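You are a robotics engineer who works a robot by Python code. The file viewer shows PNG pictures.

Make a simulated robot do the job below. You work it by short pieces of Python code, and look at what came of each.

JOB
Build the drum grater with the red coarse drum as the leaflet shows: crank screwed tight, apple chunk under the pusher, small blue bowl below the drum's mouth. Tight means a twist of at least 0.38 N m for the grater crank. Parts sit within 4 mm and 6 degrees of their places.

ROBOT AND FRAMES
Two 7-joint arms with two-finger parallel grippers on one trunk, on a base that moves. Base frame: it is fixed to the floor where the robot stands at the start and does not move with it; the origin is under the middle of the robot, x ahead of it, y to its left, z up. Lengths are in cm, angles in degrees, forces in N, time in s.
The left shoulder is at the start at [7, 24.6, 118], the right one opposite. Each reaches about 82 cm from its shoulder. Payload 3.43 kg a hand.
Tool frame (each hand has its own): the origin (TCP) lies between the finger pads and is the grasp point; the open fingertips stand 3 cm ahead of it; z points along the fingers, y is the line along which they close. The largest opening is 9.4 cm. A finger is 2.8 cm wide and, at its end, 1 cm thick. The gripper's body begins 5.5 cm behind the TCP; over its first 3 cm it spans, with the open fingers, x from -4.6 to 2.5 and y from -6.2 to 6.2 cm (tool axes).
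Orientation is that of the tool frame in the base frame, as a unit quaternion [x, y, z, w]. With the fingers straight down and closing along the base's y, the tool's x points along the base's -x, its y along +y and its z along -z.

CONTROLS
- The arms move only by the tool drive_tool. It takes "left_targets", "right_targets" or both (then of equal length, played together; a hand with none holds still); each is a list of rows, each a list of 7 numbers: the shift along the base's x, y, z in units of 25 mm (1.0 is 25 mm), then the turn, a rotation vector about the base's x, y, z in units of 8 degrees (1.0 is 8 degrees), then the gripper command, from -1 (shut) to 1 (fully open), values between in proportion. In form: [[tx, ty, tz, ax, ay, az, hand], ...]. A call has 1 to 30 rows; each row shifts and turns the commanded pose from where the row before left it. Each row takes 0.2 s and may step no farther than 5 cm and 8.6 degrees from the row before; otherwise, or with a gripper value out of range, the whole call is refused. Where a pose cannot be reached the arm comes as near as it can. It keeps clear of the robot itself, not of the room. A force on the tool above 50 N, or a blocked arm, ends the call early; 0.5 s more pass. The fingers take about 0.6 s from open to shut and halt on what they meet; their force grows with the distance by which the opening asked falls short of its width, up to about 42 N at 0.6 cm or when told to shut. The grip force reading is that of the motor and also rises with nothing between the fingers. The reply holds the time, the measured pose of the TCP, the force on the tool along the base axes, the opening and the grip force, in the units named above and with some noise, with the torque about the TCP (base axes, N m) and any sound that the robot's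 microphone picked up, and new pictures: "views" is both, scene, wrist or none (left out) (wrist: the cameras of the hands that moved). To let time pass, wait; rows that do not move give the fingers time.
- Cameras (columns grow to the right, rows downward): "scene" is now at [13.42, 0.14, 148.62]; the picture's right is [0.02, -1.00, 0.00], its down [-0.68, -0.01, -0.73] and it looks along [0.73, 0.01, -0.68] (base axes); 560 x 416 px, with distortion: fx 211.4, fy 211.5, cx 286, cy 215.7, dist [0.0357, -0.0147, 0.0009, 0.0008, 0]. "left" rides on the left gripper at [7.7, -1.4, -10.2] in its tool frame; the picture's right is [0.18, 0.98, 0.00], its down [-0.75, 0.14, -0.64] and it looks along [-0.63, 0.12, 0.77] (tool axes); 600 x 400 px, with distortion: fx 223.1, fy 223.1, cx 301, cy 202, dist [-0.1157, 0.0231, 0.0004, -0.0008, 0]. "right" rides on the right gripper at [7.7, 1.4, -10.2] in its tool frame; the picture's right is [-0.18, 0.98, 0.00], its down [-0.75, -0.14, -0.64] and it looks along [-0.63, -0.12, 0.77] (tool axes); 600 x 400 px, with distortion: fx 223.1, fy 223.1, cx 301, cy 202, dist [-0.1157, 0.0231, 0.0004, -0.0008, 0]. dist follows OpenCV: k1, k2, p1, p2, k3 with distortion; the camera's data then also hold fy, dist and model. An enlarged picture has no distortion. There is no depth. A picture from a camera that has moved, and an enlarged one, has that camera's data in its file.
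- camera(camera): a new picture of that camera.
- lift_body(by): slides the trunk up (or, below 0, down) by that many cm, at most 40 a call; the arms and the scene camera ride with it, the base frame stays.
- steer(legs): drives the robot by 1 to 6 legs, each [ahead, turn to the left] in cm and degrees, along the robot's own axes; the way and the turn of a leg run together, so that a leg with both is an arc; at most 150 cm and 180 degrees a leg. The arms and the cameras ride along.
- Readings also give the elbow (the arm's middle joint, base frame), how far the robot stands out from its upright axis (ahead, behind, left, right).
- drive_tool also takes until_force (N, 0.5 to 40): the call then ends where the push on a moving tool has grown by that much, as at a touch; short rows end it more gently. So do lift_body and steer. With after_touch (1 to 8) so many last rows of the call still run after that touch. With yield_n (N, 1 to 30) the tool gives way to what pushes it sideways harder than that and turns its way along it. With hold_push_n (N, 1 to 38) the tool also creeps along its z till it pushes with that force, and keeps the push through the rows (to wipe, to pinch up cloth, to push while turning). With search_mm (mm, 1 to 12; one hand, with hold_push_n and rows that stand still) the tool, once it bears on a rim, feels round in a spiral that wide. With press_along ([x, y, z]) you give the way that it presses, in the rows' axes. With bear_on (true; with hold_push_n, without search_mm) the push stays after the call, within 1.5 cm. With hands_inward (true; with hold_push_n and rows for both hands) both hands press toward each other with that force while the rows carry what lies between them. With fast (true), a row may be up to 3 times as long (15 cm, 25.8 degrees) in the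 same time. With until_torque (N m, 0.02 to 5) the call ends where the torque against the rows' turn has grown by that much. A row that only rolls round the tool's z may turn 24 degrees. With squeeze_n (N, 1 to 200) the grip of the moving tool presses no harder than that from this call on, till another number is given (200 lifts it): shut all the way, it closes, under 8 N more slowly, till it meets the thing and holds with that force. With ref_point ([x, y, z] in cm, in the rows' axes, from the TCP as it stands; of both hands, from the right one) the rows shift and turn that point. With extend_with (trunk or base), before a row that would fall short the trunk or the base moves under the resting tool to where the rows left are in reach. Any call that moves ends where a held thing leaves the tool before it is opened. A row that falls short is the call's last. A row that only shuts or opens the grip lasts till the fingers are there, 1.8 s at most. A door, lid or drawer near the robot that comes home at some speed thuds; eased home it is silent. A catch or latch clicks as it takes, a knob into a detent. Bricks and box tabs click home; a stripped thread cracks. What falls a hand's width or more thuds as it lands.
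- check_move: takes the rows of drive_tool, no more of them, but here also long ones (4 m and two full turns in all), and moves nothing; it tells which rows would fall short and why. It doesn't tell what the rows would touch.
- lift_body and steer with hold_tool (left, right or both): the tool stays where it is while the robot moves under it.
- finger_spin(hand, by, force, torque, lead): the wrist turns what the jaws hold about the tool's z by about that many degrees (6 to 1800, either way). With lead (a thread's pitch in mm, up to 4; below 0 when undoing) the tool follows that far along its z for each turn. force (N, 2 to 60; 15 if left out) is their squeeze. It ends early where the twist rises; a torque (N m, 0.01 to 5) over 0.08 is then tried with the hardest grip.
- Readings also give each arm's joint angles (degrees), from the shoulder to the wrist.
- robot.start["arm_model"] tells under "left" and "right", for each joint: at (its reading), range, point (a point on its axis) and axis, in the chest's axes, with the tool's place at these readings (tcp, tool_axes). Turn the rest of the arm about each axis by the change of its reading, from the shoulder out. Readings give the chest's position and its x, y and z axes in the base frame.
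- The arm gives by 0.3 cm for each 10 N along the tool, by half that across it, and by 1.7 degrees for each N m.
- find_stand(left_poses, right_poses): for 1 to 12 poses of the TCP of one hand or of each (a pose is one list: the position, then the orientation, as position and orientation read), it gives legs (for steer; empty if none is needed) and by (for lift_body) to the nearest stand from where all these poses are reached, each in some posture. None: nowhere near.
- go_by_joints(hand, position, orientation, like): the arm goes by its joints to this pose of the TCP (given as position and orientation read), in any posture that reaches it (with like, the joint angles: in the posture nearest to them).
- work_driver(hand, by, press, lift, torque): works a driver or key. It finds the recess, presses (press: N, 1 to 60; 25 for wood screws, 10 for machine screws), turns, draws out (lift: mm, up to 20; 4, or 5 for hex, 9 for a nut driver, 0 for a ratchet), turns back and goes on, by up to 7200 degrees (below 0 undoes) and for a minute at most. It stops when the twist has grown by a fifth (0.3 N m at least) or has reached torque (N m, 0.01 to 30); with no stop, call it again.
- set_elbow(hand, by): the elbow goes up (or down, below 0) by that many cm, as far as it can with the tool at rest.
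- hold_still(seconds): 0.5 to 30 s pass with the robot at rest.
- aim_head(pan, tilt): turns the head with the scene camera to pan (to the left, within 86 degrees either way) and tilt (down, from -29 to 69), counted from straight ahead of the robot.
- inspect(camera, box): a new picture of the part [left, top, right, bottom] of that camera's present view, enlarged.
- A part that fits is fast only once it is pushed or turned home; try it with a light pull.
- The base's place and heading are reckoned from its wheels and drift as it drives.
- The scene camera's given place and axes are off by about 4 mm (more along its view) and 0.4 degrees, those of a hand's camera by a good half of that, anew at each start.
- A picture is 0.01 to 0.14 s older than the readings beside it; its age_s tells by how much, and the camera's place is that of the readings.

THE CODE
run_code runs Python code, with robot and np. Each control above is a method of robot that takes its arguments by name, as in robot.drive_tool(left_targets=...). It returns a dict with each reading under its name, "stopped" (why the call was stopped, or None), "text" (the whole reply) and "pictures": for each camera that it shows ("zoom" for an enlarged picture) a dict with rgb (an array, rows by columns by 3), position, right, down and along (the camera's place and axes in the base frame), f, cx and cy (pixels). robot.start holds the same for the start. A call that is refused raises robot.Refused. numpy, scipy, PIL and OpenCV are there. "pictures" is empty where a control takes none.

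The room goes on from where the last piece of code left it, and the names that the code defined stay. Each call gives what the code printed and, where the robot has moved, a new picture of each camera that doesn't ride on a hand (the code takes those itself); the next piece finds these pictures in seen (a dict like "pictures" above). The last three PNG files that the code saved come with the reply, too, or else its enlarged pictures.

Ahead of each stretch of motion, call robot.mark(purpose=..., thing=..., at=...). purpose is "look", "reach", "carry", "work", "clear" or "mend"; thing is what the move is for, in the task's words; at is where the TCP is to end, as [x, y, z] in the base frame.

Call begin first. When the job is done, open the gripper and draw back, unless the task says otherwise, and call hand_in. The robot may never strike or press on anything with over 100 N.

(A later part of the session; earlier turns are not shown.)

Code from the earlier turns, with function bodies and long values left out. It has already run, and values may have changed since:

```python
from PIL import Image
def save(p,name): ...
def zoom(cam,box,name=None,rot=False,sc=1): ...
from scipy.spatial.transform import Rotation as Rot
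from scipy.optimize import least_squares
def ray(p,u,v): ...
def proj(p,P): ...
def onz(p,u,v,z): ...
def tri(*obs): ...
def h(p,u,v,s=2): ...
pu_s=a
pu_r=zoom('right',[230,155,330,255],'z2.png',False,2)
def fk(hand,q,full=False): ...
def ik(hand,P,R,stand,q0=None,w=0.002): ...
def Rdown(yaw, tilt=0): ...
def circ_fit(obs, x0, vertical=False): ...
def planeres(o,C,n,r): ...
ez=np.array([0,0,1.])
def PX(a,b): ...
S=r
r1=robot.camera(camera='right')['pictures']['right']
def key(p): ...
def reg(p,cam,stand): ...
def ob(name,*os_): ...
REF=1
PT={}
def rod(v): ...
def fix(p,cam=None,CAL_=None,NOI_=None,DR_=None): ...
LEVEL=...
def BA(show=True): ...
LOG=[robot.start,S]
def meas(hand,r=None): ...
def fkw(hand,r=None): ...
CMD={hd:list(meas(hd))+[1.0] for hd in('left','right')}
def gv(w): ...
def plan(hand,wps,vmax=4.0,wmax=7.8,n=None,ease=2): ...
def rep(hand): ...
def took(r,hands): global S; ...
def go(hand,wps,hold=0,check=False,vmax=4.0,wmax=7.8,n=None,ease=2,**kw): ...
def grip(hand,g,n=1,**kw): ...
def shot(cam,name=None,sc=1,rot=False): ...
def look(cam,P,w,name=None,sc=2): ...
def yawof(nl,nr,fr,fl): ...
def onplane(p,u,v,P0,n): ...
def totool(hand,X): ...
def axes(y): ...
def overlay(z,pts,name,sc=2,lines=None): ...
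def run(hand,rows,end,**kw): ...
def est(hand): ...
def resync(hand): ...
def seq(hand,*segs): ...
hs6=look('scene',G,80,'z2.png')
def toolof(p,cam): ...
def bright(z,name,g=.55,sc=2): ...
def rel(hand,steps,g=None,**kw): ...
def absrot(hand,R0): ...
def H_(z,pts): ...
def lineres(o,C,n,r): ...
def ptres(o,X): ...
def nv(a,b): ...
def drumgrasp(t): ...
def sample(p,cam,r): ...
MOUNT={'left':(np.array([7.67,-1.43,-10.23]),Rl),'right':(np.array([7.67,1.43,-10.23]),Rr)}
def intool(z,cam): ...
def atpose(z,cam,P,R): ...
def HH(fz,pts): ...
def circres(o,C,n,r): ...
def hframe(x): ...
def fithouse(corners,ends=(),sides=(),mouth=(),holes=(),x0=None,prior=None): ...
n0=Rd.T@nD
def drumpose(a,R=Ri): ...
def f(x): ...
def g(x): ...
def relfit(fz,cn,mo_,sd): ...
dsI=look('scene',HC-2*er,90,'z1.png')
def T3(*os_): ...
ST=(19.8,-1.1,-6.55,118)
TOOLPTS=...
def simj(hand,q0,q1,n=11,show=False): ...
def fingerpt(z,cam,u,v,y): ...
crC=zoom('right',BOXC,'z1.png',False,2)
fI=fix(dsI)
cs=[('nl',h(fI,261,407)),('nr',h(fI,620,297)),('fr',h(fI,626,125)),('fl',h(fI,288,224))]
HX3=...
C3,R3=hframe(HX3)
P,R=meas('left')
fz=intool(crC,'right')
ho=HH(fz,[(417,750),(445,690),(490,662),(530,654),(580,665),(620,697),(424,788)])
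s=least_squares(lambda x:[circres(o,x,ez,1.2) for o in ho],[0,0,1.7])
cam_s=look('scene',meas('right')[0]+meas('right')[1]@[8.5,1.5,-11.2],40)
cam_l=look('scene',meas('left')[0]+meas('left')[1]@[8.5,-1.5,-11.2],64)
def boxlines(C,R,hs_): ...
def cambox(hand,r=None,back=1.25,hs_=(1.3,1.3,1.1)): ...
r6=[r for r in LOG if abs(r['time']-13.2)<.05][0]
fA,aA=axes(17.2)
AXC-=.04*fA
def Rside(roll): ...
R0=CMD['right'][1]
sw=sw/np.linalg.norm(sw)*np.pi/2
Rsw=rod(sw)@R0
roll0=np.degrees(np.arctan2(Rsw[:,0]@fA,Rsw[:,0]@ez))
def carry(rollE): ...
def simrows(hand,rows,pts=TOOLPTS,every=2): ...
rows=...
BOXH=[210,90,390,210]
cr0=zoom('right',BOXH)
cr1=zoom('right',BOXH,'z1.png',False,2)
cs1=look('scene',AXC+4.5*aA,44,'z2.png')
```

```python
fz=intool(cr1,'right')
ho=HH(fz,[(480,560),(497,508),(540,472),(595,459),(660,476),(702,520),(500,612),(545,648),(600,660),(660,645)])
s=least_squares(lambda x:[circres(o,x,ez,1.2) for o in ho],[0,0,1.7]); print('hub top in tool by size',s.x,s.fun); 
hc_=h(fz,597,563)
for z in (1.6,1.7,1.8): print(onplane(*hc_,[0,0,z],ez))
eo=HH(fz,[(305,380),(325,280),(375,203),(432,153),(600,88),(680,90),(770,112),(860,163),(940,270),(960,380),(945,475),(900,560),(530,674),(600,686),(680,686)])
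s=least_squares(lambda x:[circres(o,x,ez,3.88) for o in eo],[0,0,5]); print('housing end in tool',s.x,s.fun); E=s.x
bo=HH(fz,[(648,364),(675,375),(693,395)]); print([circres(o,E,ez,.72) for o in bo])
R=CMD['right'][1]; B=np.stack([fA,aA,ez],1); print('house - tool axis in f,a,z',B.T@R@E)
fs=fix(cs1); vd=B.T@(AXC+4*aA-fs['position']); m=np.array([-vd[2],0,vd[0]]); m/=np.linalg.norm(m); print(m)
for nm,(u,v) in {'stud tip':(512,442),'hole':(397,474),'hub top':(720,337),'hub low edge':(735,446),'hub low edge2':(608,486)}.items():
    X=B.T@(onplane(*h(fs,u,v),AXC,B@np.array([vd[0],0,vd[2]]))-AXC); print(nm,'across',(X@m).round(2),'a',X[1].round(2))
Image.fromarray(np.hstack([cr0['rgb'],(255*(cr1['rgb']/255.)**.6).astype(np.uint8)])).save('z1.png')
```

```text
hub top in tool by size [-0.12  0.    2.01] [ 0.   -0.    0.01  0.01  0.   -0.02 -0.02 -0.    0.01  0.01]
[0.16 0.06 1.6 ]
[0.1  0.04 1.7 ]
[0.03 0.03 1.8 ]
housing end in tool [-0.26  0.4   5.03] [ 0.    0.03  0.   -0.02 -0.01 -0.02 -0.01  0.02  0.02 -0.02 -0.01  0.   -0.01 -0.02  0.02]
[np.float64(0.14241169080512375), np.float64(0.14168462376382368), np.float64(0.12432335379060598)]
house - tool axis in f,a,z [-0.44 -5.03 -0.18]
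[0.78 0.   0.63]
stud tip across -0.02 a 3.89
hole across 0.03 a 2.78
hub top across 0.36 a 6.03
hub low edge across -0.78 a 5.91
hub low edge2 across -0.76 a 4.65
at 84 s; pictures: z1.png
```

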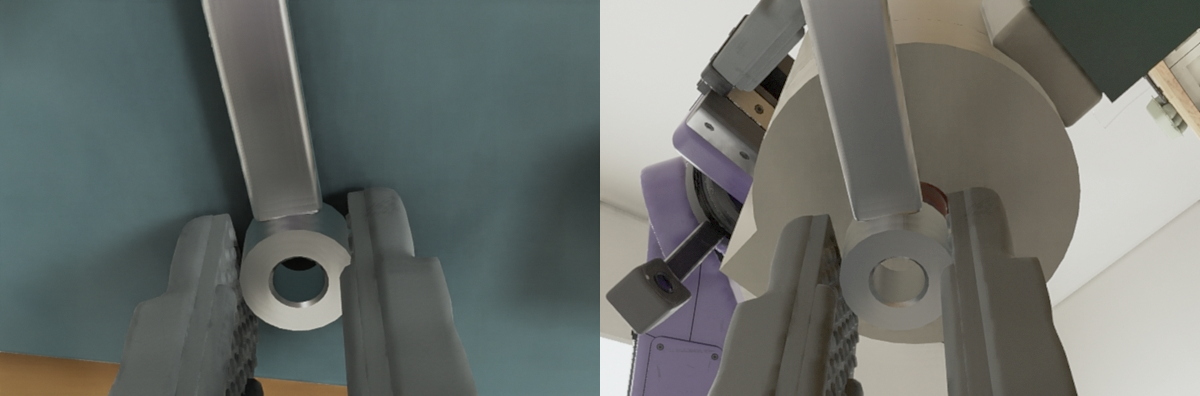

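```python
rel('right',[(-.42*fA-.10*ez-.42*aA,0,3),(0,0,1)])
cr2=zoom('right',BOXH); reg(cr2,'right',REF); bright(cr2,'z1.png',.7)
cs2=look('scene',AXC+4.5*aA,44,'z2.png')
```

```text
| right joints allow a turn about the tool's z of: [330.0, -50.0]
right t 85.1 P [ 66.83  19.89 100.2 ] dP [0.06 0.11 0.03] dFK [0.04 0.17 0.06] dR [0.13 0.33 0.14] F [-0.6, 0.7, -0.7] T [-0.03, 0.0, 0.0] open 2.29 41.8 q [66.6, -7.3, 93.0, 51.1, 2.8, -64.2, -139.6] chest [19.76, -0.91, 117.95]
at 85 s; pictures: scene, z1.png, z2.png
```

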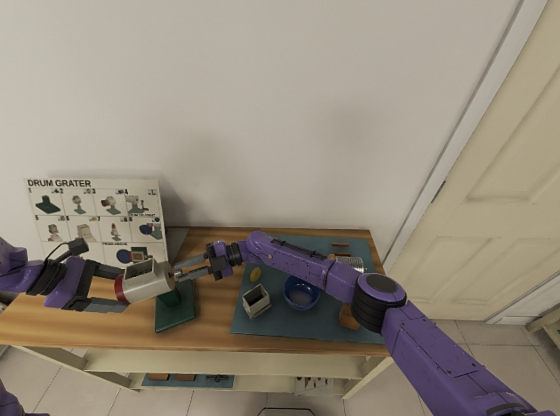

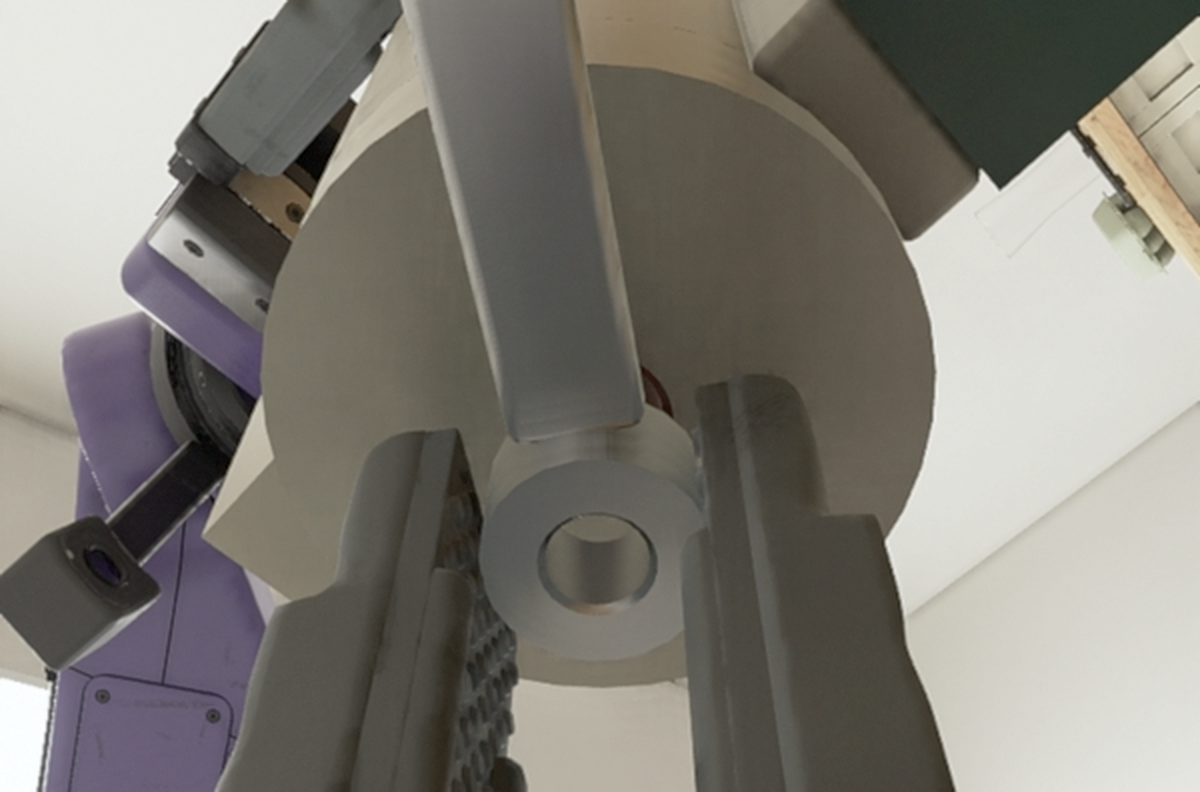

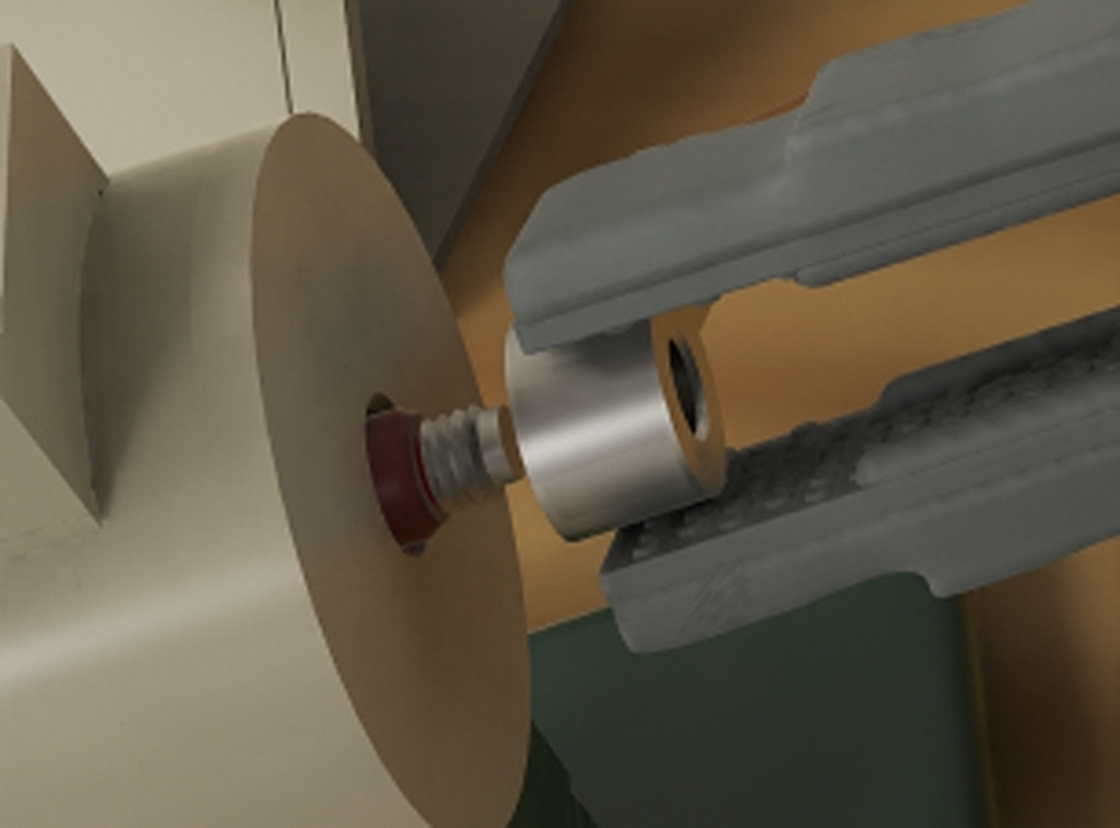

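```python
fz=intool(cr2,'right')
eo=HH(fz,[(261,380),(280,265),(340,170),(420,110),(600,64),(700,77),(790,122),(900,238),(935,370),(922,460),(890,532),(530,682),(590,686),(660,682)])
s=least_squares(lambda x:[circres(o,x,ez,3.88) for o in eo],[0,0,5]); print('housing end in tool',s.x,s.fun); E=s.x
off=B.T@R@(E-[.04,.03,1.78]); print('house - hub',off)
def acr(z,u,v):
    fs=fix(z); X=B.T@(onplane(*h(fs,u,v),AXC,B@np.array([vd[0],0,vd[2]]))-AXC); return np.array([X@m,X[1]])
print(acr(cs2,510,443),acr(cs2,396,475),acr(cs2,688,390))
if np.hypot(off[0],off[2])<.1:
    robot.mark(purpose='work',thing='grater crank',at=(AXC+6.3*aA).tolist())
    rel('right',[(off[0]*.7*fA+off[2]*.7*ez-.15*aA,0,1),(-.9*aA,0,9)],until_force=3); rep('left')
    cr3=zoom('right',BOXH); reg(cr3,'right',REF); bright(cr3,'z1.png',.7)
    cs3=look('scene',AXC+4.5*aA,44,'z2.png')
```

```text
housing end in tool [0.11 0.04 4.68] [-0.02  0.01  0.01 -0.01 -0.    0.01 -0.02  0.    0.   -0.    0.    0.02 -0.01  0.  ]
house - hub [ 0.05 -2.9  -0.05]
[-0.02  3.88] [0.03 2.78] [-0.06  5.62]
STOPPED: stopped in row 7 (right hand): the force on the tool changed by as much as was asked; the commanded pose now lies on the row's line, as far along as the tool got
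  | right joints allow a turn about the tool's z of: [330.0, -50.0]
  | stopped in row 7 (right hand): the force on the tool changed by as much as was asked; the commanded pose now lies on the row's line, as far along as the tool got
right t 87.0 P [ 66.59  20.36 100.09] dP [ 0.1  -0.44 -0.05] dFK [ 0.21 -0.45  0.07] dR [-0.06 -0.06 -0.12] F [1.6, -0.5, -2.6] T [-0.01, 0.12, -0.11] open 2.29 42.0 q [66.7, -7.7, 92.8, 51.1, 2.4, -63.3, -139.9] chest [19.81, -0.9, 117.94]
left t 87.0 P [ 62.07  35.75 101.27] dP [-0.02  0.01 -0.04] dFK [0.   0.03 0.08] dR [0.15 0.02 0.01] F [-2.1, 0.1, -0.8] T [0.03, -0.07, -0.13] open 7.58 41.8 q [148.9, 7.7, -47.1, 117.6, 78.1, -79.6, 51.5] chest [19.81, -0.9, 117.94]
at 87 s; pictures: scene, z1.png, z2.png
```

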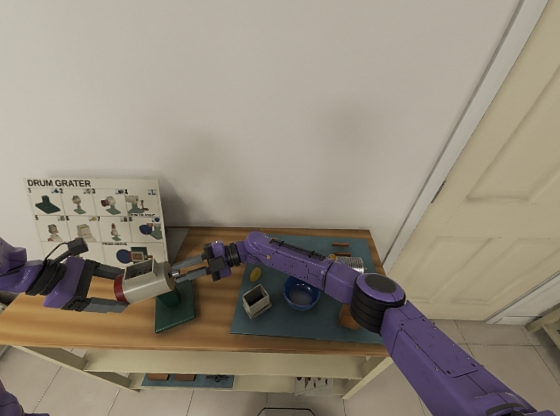

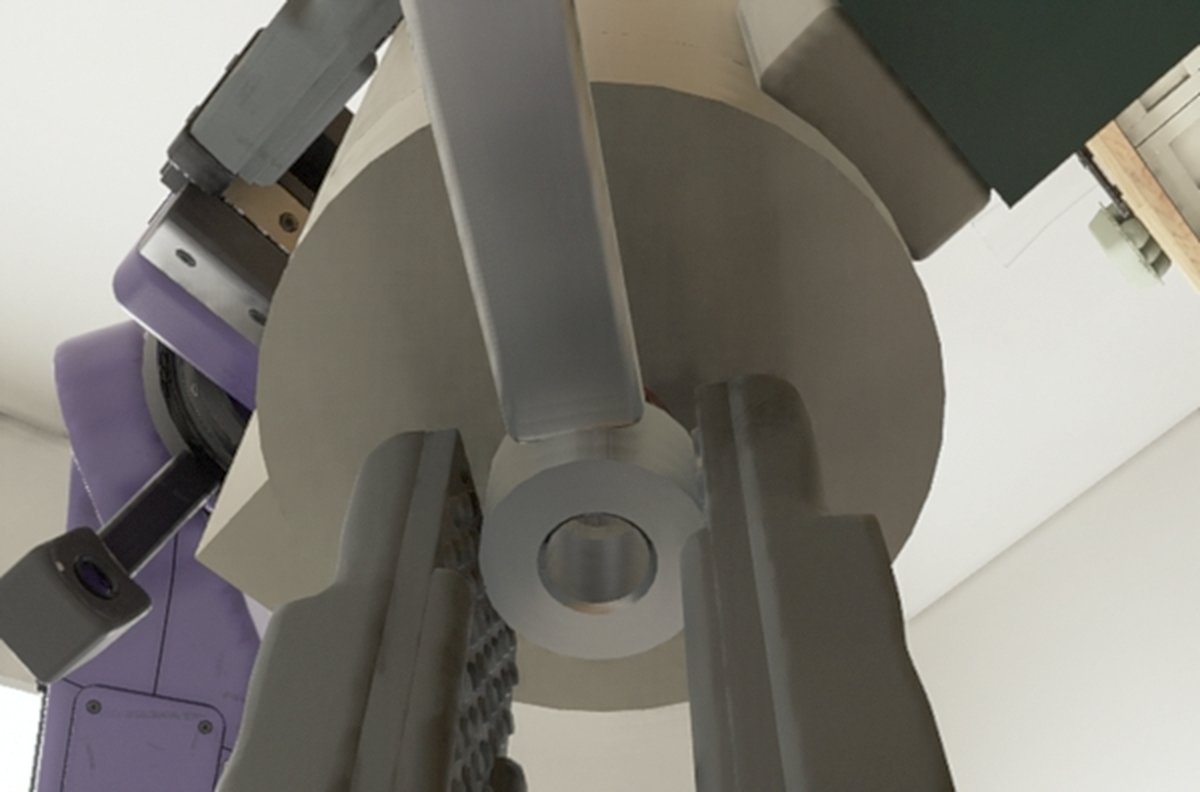

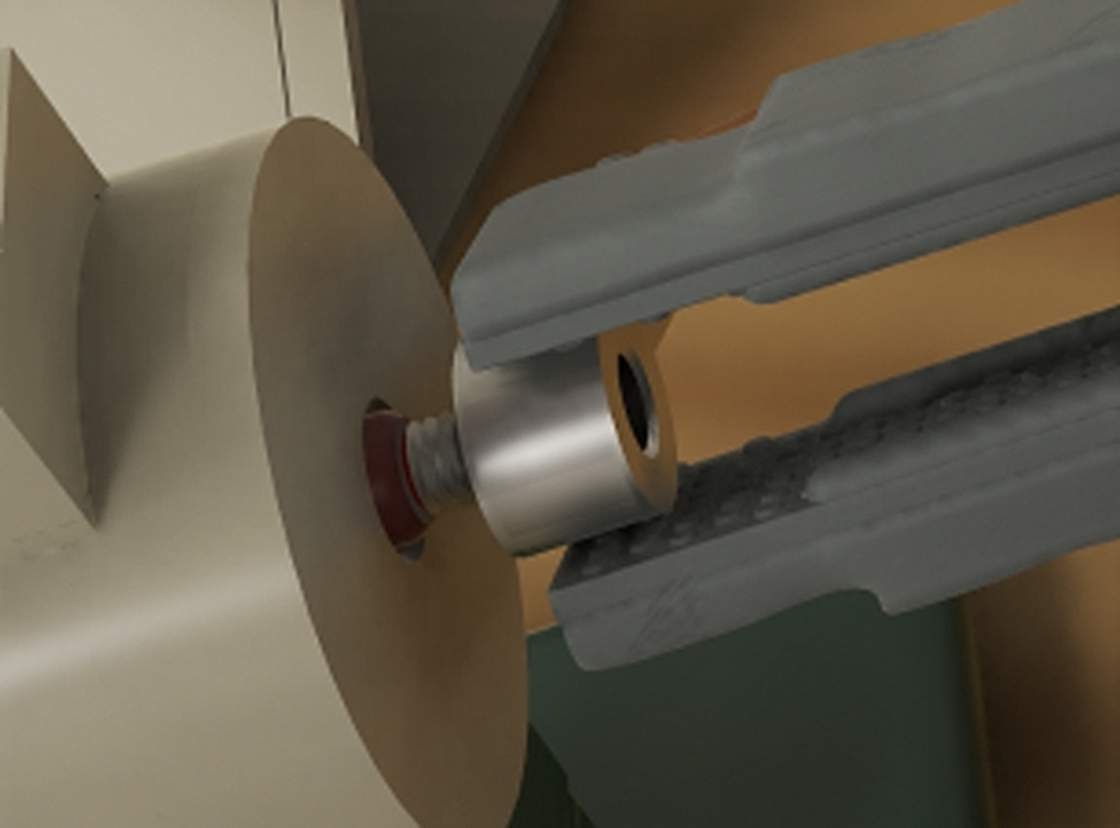

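```python
def loc(hand):
    F=np.array(S.get(hand+'_mean force',S[hand+'_contact_force'])); T=np.array(S[hand+'_wrist_torque']); P,R=meas(hand)
    print('  ',hand,'pos f,a,z',B.T@(P-AXC),'F',B.T@F,'T',B.T@T,'roll',round(np.degrees(np.arctan2(R[:,0]@fA,R[:,0]@ez)),1),'ztilt',np.degrees(B.T@R[:,2])[[0,2]])
loc('right'); loc('left')
rel('right',[(.06*fA-.08*ez,0,1),(-.36*aA,0,4),(0,0,3)]); loc('right'); loc('left')
cr3=zoom('right',BOXH); reg(cr3,'right',REF); bright(cr3,'z1.png',.7)
cs4=look('scene',AXC+4.5*aA,44,'z2.png')
```

```text
right pos f,a,z [-0.42  7.08 -0.18] F [ 1.38  0.95 -2.6 ] T [ 0.03 -0.12 -0.11] roll 125.0 ztilt [ 0.12 -0.08]
   left pos f,a,z [-0.18 -8.96  1.  ] F [-1.98 -0.72 -0.8 ] T [ 0.01  0.08 -0.13] roll 0.0 ztilt [  0.29 -46.88]
  | left_mean force: [-2.0, 4.08, -2.58]
  | right_mean force: [1.85, -4.01, 0.57]
  | right joints allow a turn about the tool's z of: [330.0, -50.0]
right t 88.7 P [ 66.75  20.42 100.12] dP [ 0.21 -0.3   0.11] dFK [ 0.08 -0.22  0.07] dR [0.35 0.05 0.06] F [1.6, -4.3, 0.9] T [0.11, 0.12, -0.04] open 2.29 41.9 q [66.4, -8.2, 92.9, 50.4, 2.6, -63.8, -140.2] chest [19.8, -0.91, 117.94]
   right pos f,a,z [-0.25  7.07 -0.15] F [0.58 4.38 0.57] T [ 0.14 -0.08 -0.04] roll 124.9 ztilt [0.07 0.27]
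   left pos f,a,z [-0.32 -9.01  0.91] F [-0.7  -4.49 -2.58] T [ 0.17  0.04 -0.11] roll 0.0 ztilt [  0.31 -46.97]
at 89 s; pictures: scene, z1.png, z2.png
```

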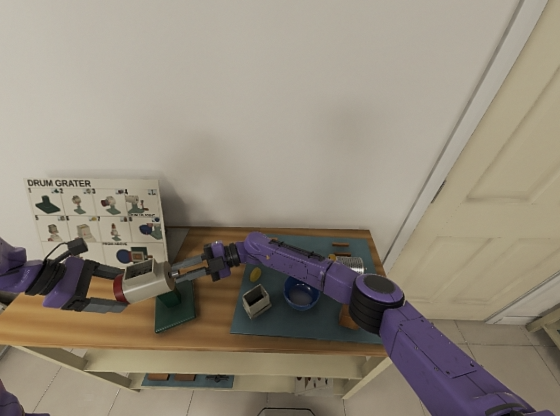

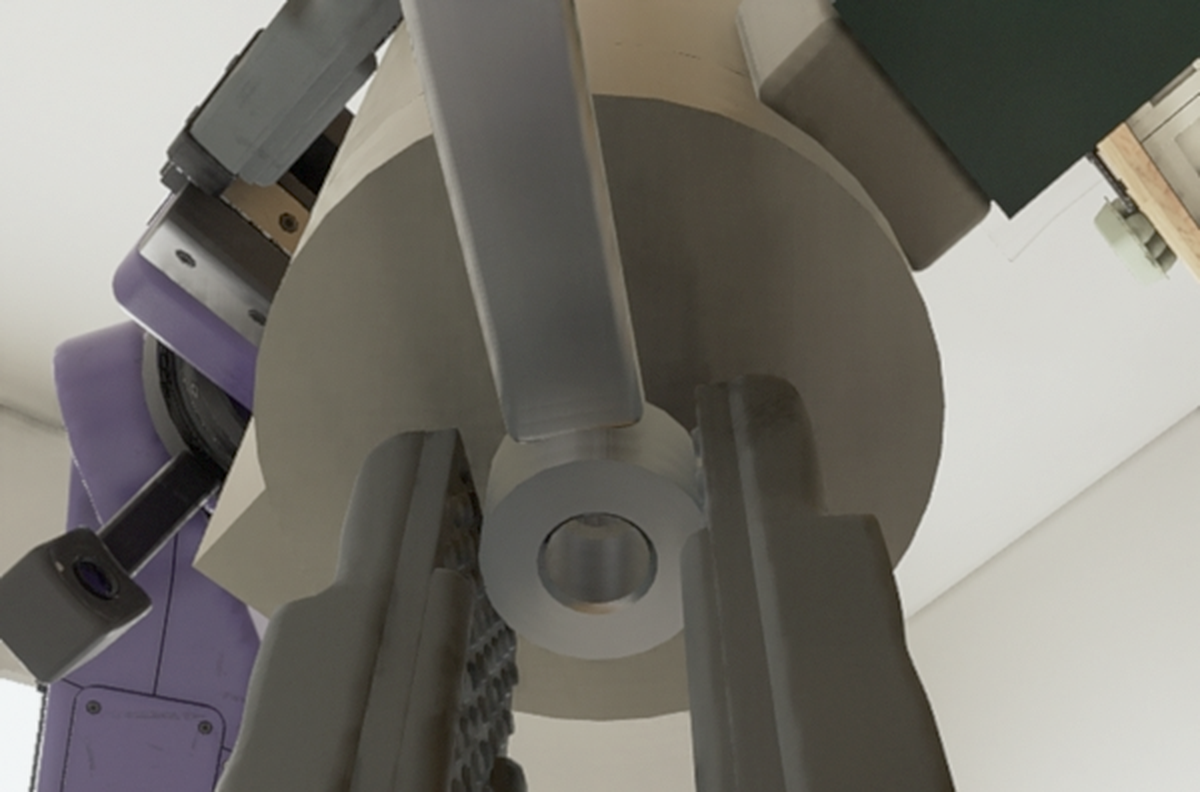

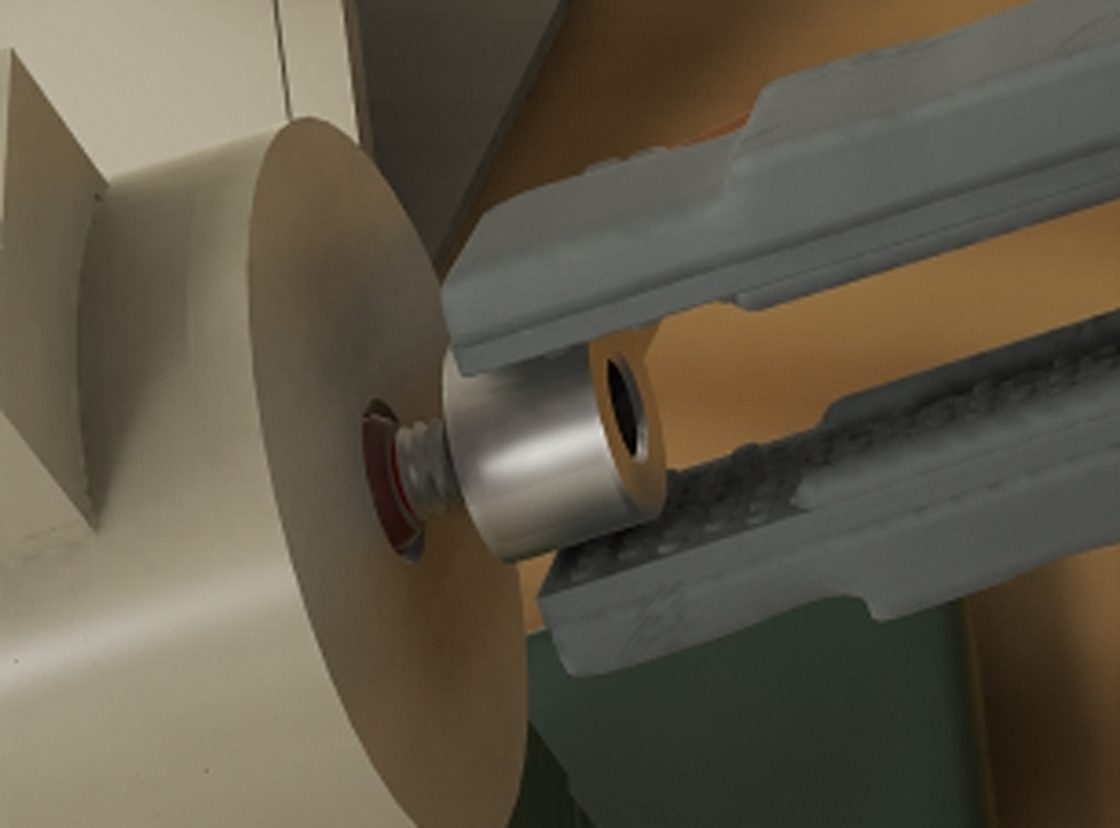

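```python
zt=CMD['right'][1][:,2].copy()
rel('right',[(0,zt*8,1),(0,zt*285,19),(0,zt*7,1)],until_torque=.25); loc('right'); loc('left'); print(S['right_elbow'])
cr4=zoom('right',BOXH); reg(cr4,'right',REF); bright(cr4,'z1.png',.7)
cs5=look('scene',AXC+4.5*aA,44,'z2.png')
```

```text
| right joints allow a turn about the tool's z of: [30.0, -350.0]
right t 93.4 P [66.69 20.65 99.98] dP [ 0.15 -0.07 -0.03] dFK [ 0.15 -0.13  0.03] dR [-0.1   0.26  0.05] F [1.2, -2.4, -0.7] T [-0.02, -0.06, -0.05] open 2.28 41.8 q [87.1, -14.4, 54.2, 50.2, 59.7, -68.6, 140.5] chest [19.79, -0.91, 117.94]
   right pos f,a,z [-0.24  6.83 -0.29] F [ 0.44  2.65 -0.7 ] T [-0.04  0.05 -0.05] roll 65.2 ztilt [ 0.07 -0.1 ]
   left pos f,a,z [-0.22 -9.01  0.99] F [ 0.05 -3.54 -0.5 ] T [ 0.06 -0.08 -0.02] roll 0.2 ztilt [  0.27 -46.69]
[51.97, -20.04, 115.0]
at 93 s; pictures: scene, z1.png, z2.png
```

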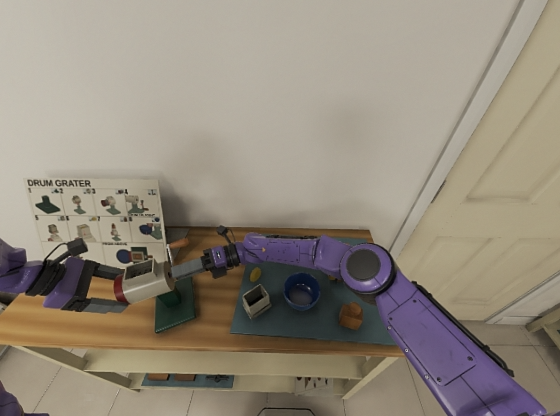

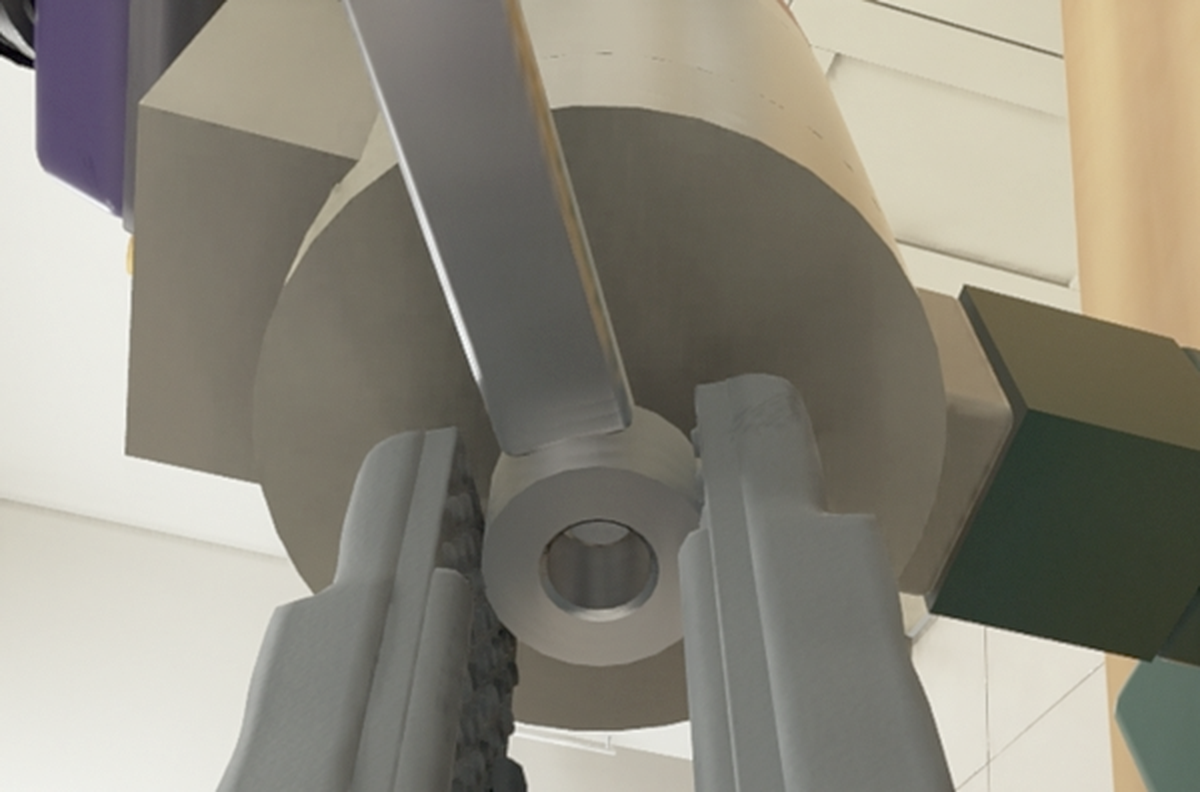

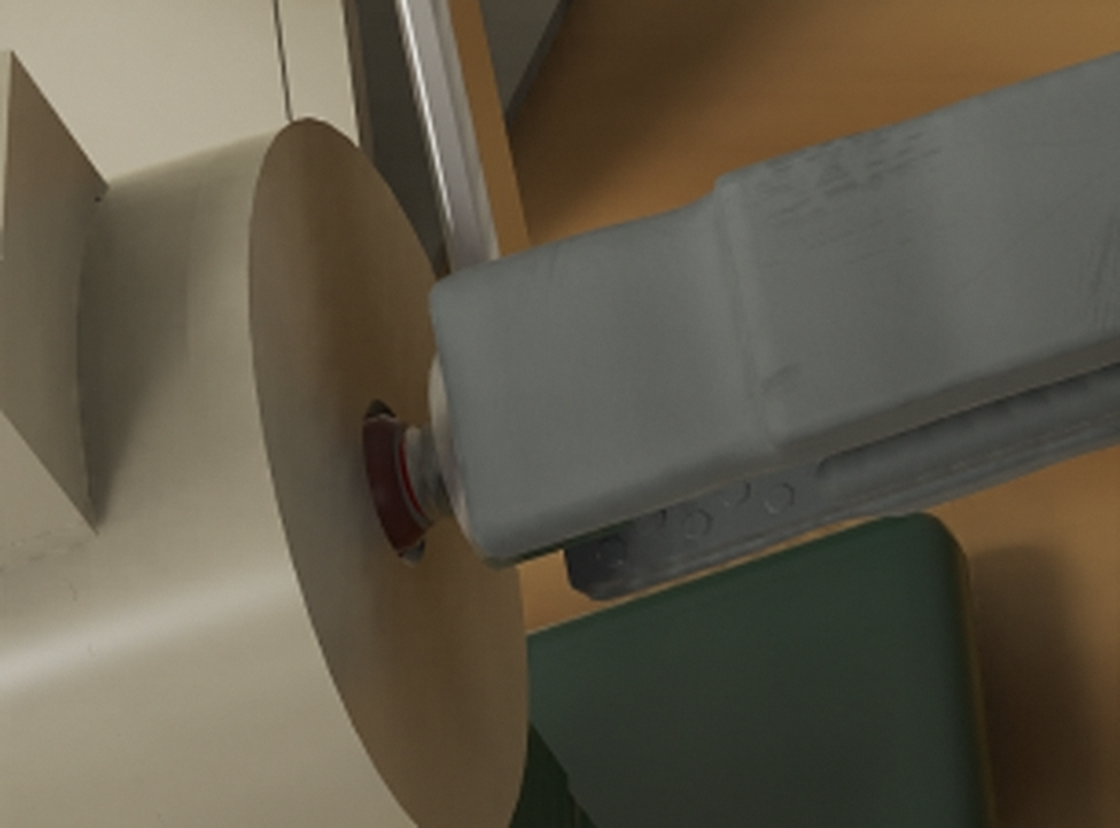

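```python
hp=look('scene',np.mean([PT[k] for k in LEVEL[1]],0)+[3,0,-3],80); overlay(hp,[PT[k] for k in PT if k[0]=='p'],'z1.png')
pu_s2=look('scene',[54.5,-22.5,92],48,'z2.png')
Image.fromarray(r1['rgb'][40:115,240:325]).resize((850,750),Image.BICUBIC).save('z3.png')
print(acr(cs2,506,380),acr(cs4,444,400),acr(cs5,429,400),acr(cs2,419,450),acr(cs4,393,455),acr(cs5,402,455))
```

```text
[0.62 3.99] [0.62 3.4 ] [0.67 3.27] [0.2  3.04] [0.24 2.82] [0.22 2.9 ]
at 93 s; pictures: z1.png, z2.png, z3.png
```

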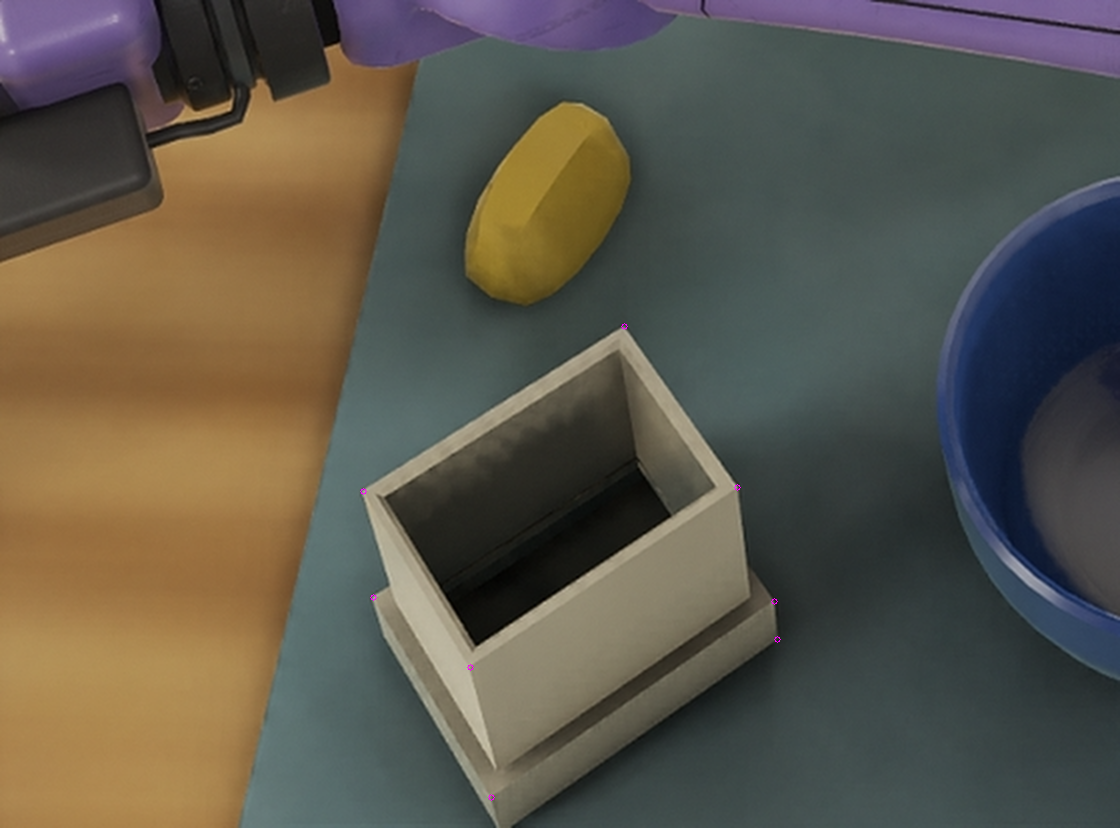

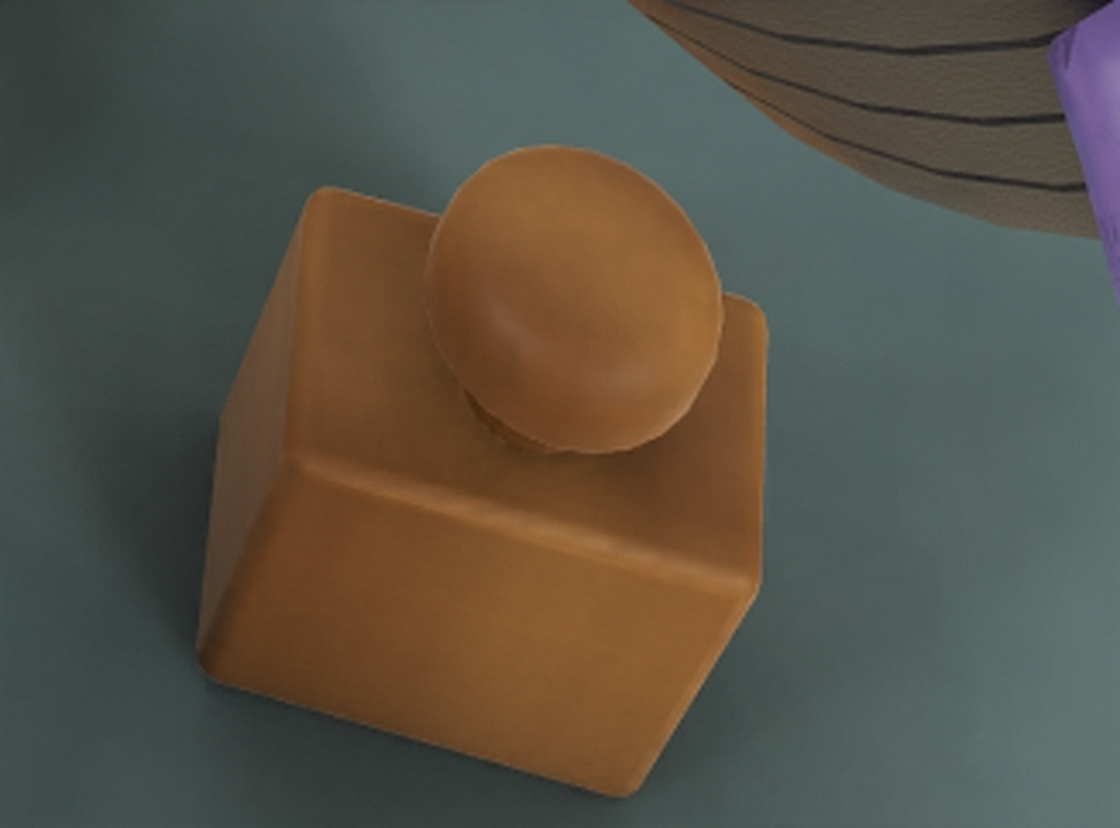

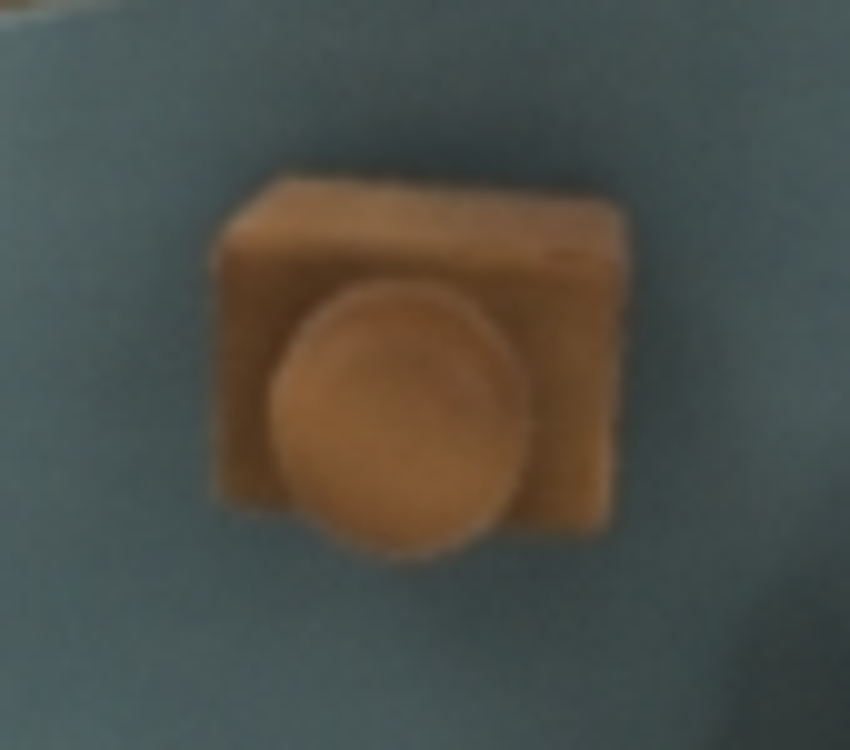

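```python
def r1p(u,v): return (fix(r1),240+(u+.5)/10-.5,40+(v+.5)/10-.5)
PU={}
for k,a,b,c,d in [('knob',(596,297),(543,356),(574,299),(400,418)),('fl',(421,258),(657,368),(316,180),(612,542)),('fr',(735,352),(433,332),(769,304),(213,507)),('bnl',(321,614),(689,110),(192,672),(630,200)),('bnr',(621,716),(481,72),(634,802),(280,173))]:
    PU[k],e=tri(h(fix(pu_s),*a),h(fix(pu_r),*b),h(fix(pu_s2),*c),r1p(*d)); print(k,PU[k],e)
rel('right',[(.15*aA,zt*16,2),(.35*aA,0,2),(0,0,3)]); loc('right'); loc('left'); print(S['right_elbow'])
cr5=zoom('right',BOXH); reg(cr5,'right',REF); bright(cr5,'z1.png',.7)
cs6=look('scene',AXC+4.5*aA,44,'z2.png')
```

```text
knob [ 54.5  -21.88  95.37] [0.01, 0.0, 0.01, 0.01]
fl [ 57.07 -20.13  93.07] [0.05, 0.04, 0.09, 0.07]
fr [ 55.14 -24.83  93.11] [0.03, 0.01, 0.01, 0.04]
bnl [ 53.89 -18.86  87.36] [0.08, 0.01, 0.05, 0.05]
bnr [ 52.05 -23.55  87.25] [0.06, 0.01, 0.02, 0.05]
  | left_mean force: [0.51, -2.43, 1.96]
  | right_mean force: [0.19, 5.48, 0.26]
  | right joints allow a turn about the tool's z of: [10.0, -360.0]
right t 94.9 P [66.67 20.57 99.95] dP [-0.02  0.33 -0.06] dFK [-0.03  0.23  0.04] dR [-0.25  0.32 -0.13] F [0.7, 6.0, -0.1] T [0.1, -0.07, -0.1] open 2.28 42.0 q [87.7, -14.4, 53.2, 50.8, 61.5, -68.8, 155.6] chest [19.74, -1.15, 118.02]
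   right pos f,a,z [-0.28  6.9  -0.32] F [ 1.8  -5.18  0.26] T [ 0.07  0.1  -0.1 ] roll 81.3 ztilt [ 0.26 -0.22]
   left pos f,a,z [-0.17 -8.99  1.  ] F [-0.23  2.47  1.96] T [ 0.07 -0.04 -0.05] roll -0.0 ztilt [  0.22 -46.69]
[52.34, -20.27, 115.15]
at 95 s; pictures: scene, z1.png, z2.png
```

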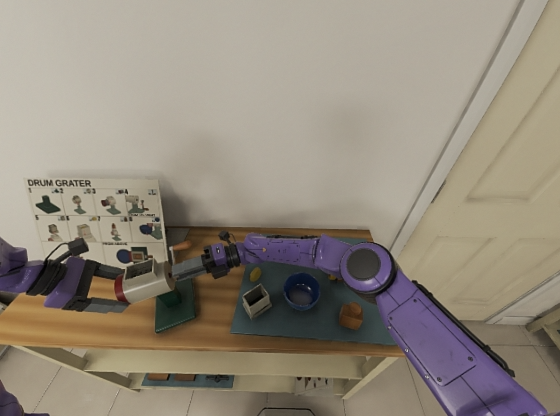

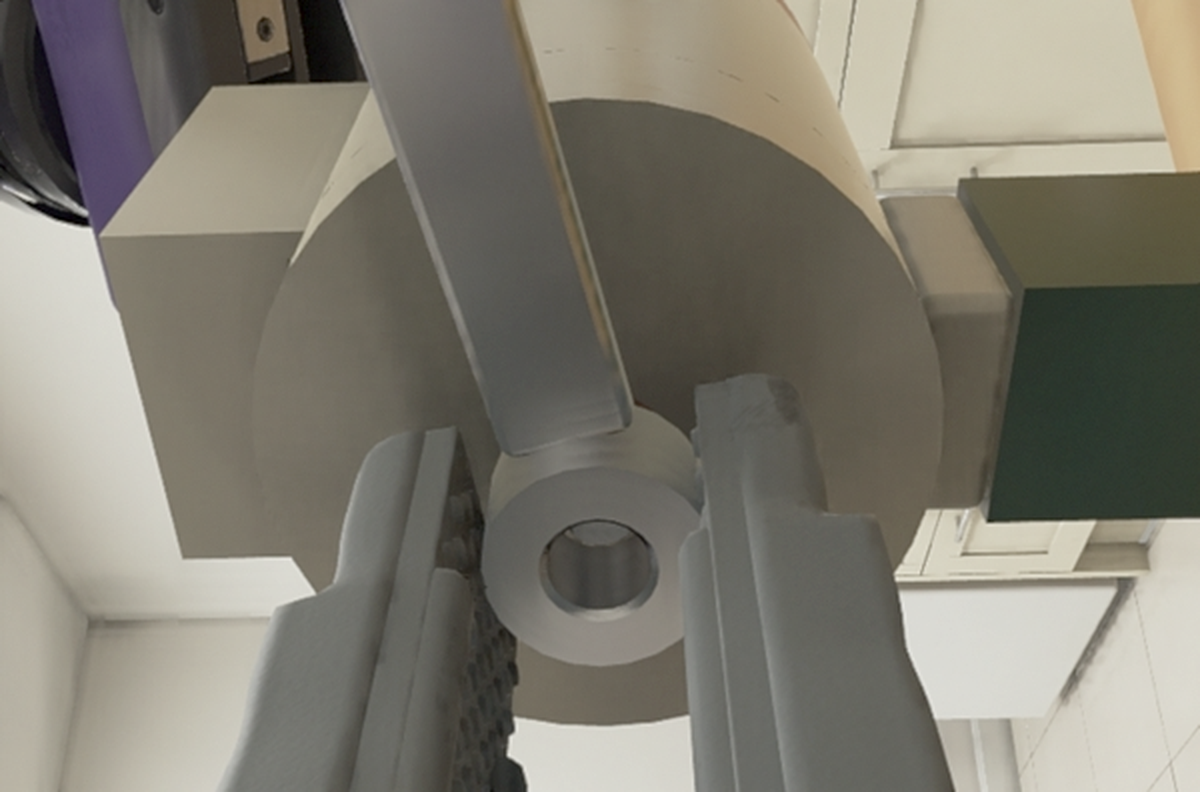

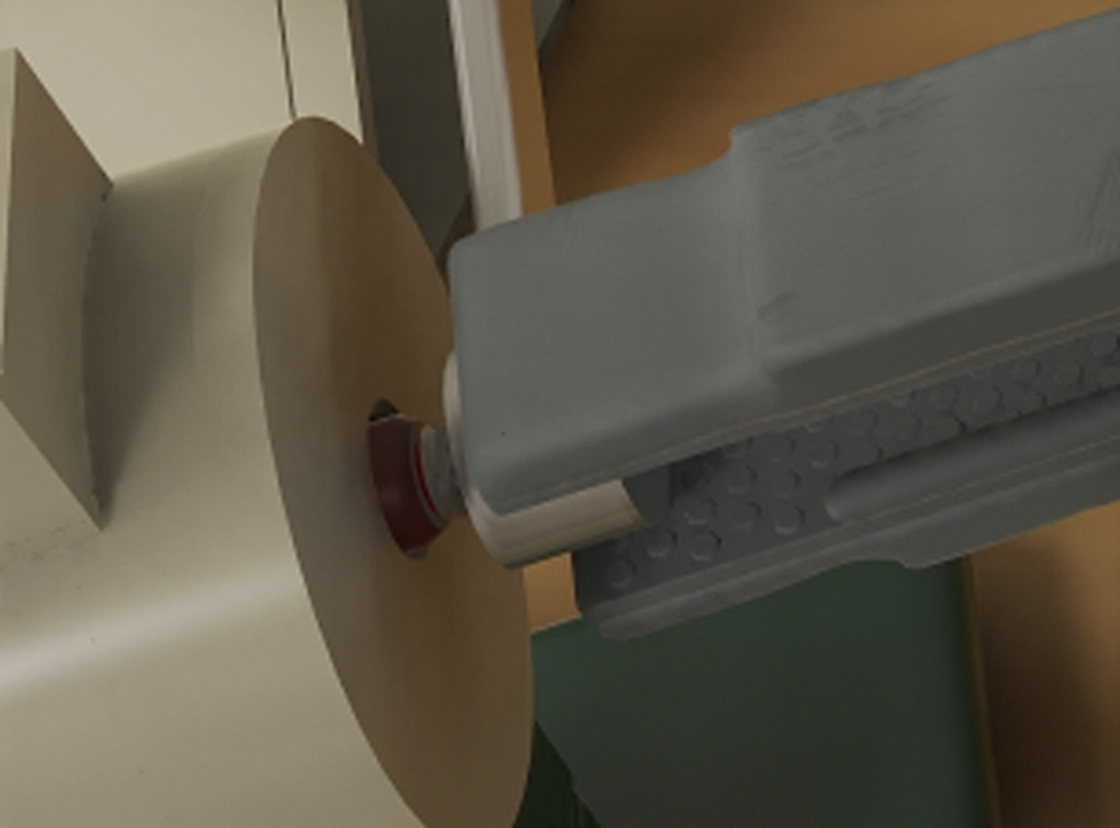

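```python
def rel2(hand,steps,**kw):
    rows=[]; P,R,g=CMD[hand]
    for d,w,n,g in steps:
        d=np.array(d,float)*np.ones(3); w=np.array(w,float)*np.ones(3)
        rows+=[list(d/n/2.5)+list(w/n/8)+[g]]*n; P=P+d; R=rod(np.radians(w))@R
    rows=[[float(x) for x in r_] for r_ in rows]
    if kw.pop('check',False): return robot.check_move(**{hand+'_targets':rows})['text']
    return run(hand,rows,[P,R,g],**kw)
go_=gv(3.7)
st=[(-.1*aA,0,1,go_),(0,0,1,go_),(.85*aA+.05*fA+.05*ez,0,2,go_),(0,-zt*10,1,go_),(0,-zt*330,14,go_),(0,-zt*12,1,go_)]
t=rel2('right',st+[(-1*aA,0,1,go_)],check=True); print(t)
if t.startswith('every'):
    rel2('right',st); loc('right'); loc('left'); print(S['right_elbow'])
    cr6=zoom('right',BOXH); reg(cr6,'right',REF); bright(cr6,'z1.png',.7)
    cs7=look('scene',AXC+4.5*aA,44,'z2.png')
```

```text
every row is in reach
  | right joints allow a turn about the tool's z of: [360.0, -10.0]
right t 99.4 P [67.08 19.54 99.97] dP [ 0.12 -0.   -0.09] dFK [ 0.13 -0.08 -0.06] dR [ 0.08 -0.01  0.41] F [0.2, 0.9, 0.3] T [0.01, -0.01, 0.0] open 3.67 0.1 q [63.2, -7.3, 99.2, 50.7, -5.4, -66.3, -171.9] chest [19.75, -1.19, 118.02]
   right pos f,a,z [-0.19  8.01 -0.3 ] F [ 0.46 -0.8   0.3 ] T [0.01 0.01 0.  ] roll 88.9 ztilt [-0.29  0.  ]
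   left pos f,a,z [-0.15 -9.02  1.03] F [-0.63  0.01 -0.6 ] T [ 0.11 -0.03  0.03] roll -0.1 ztilt [  0.24 -46.78]
[49.9, -22.73, 105.45]
at 99 s; pictures: scene, z1.png, z2.png
```

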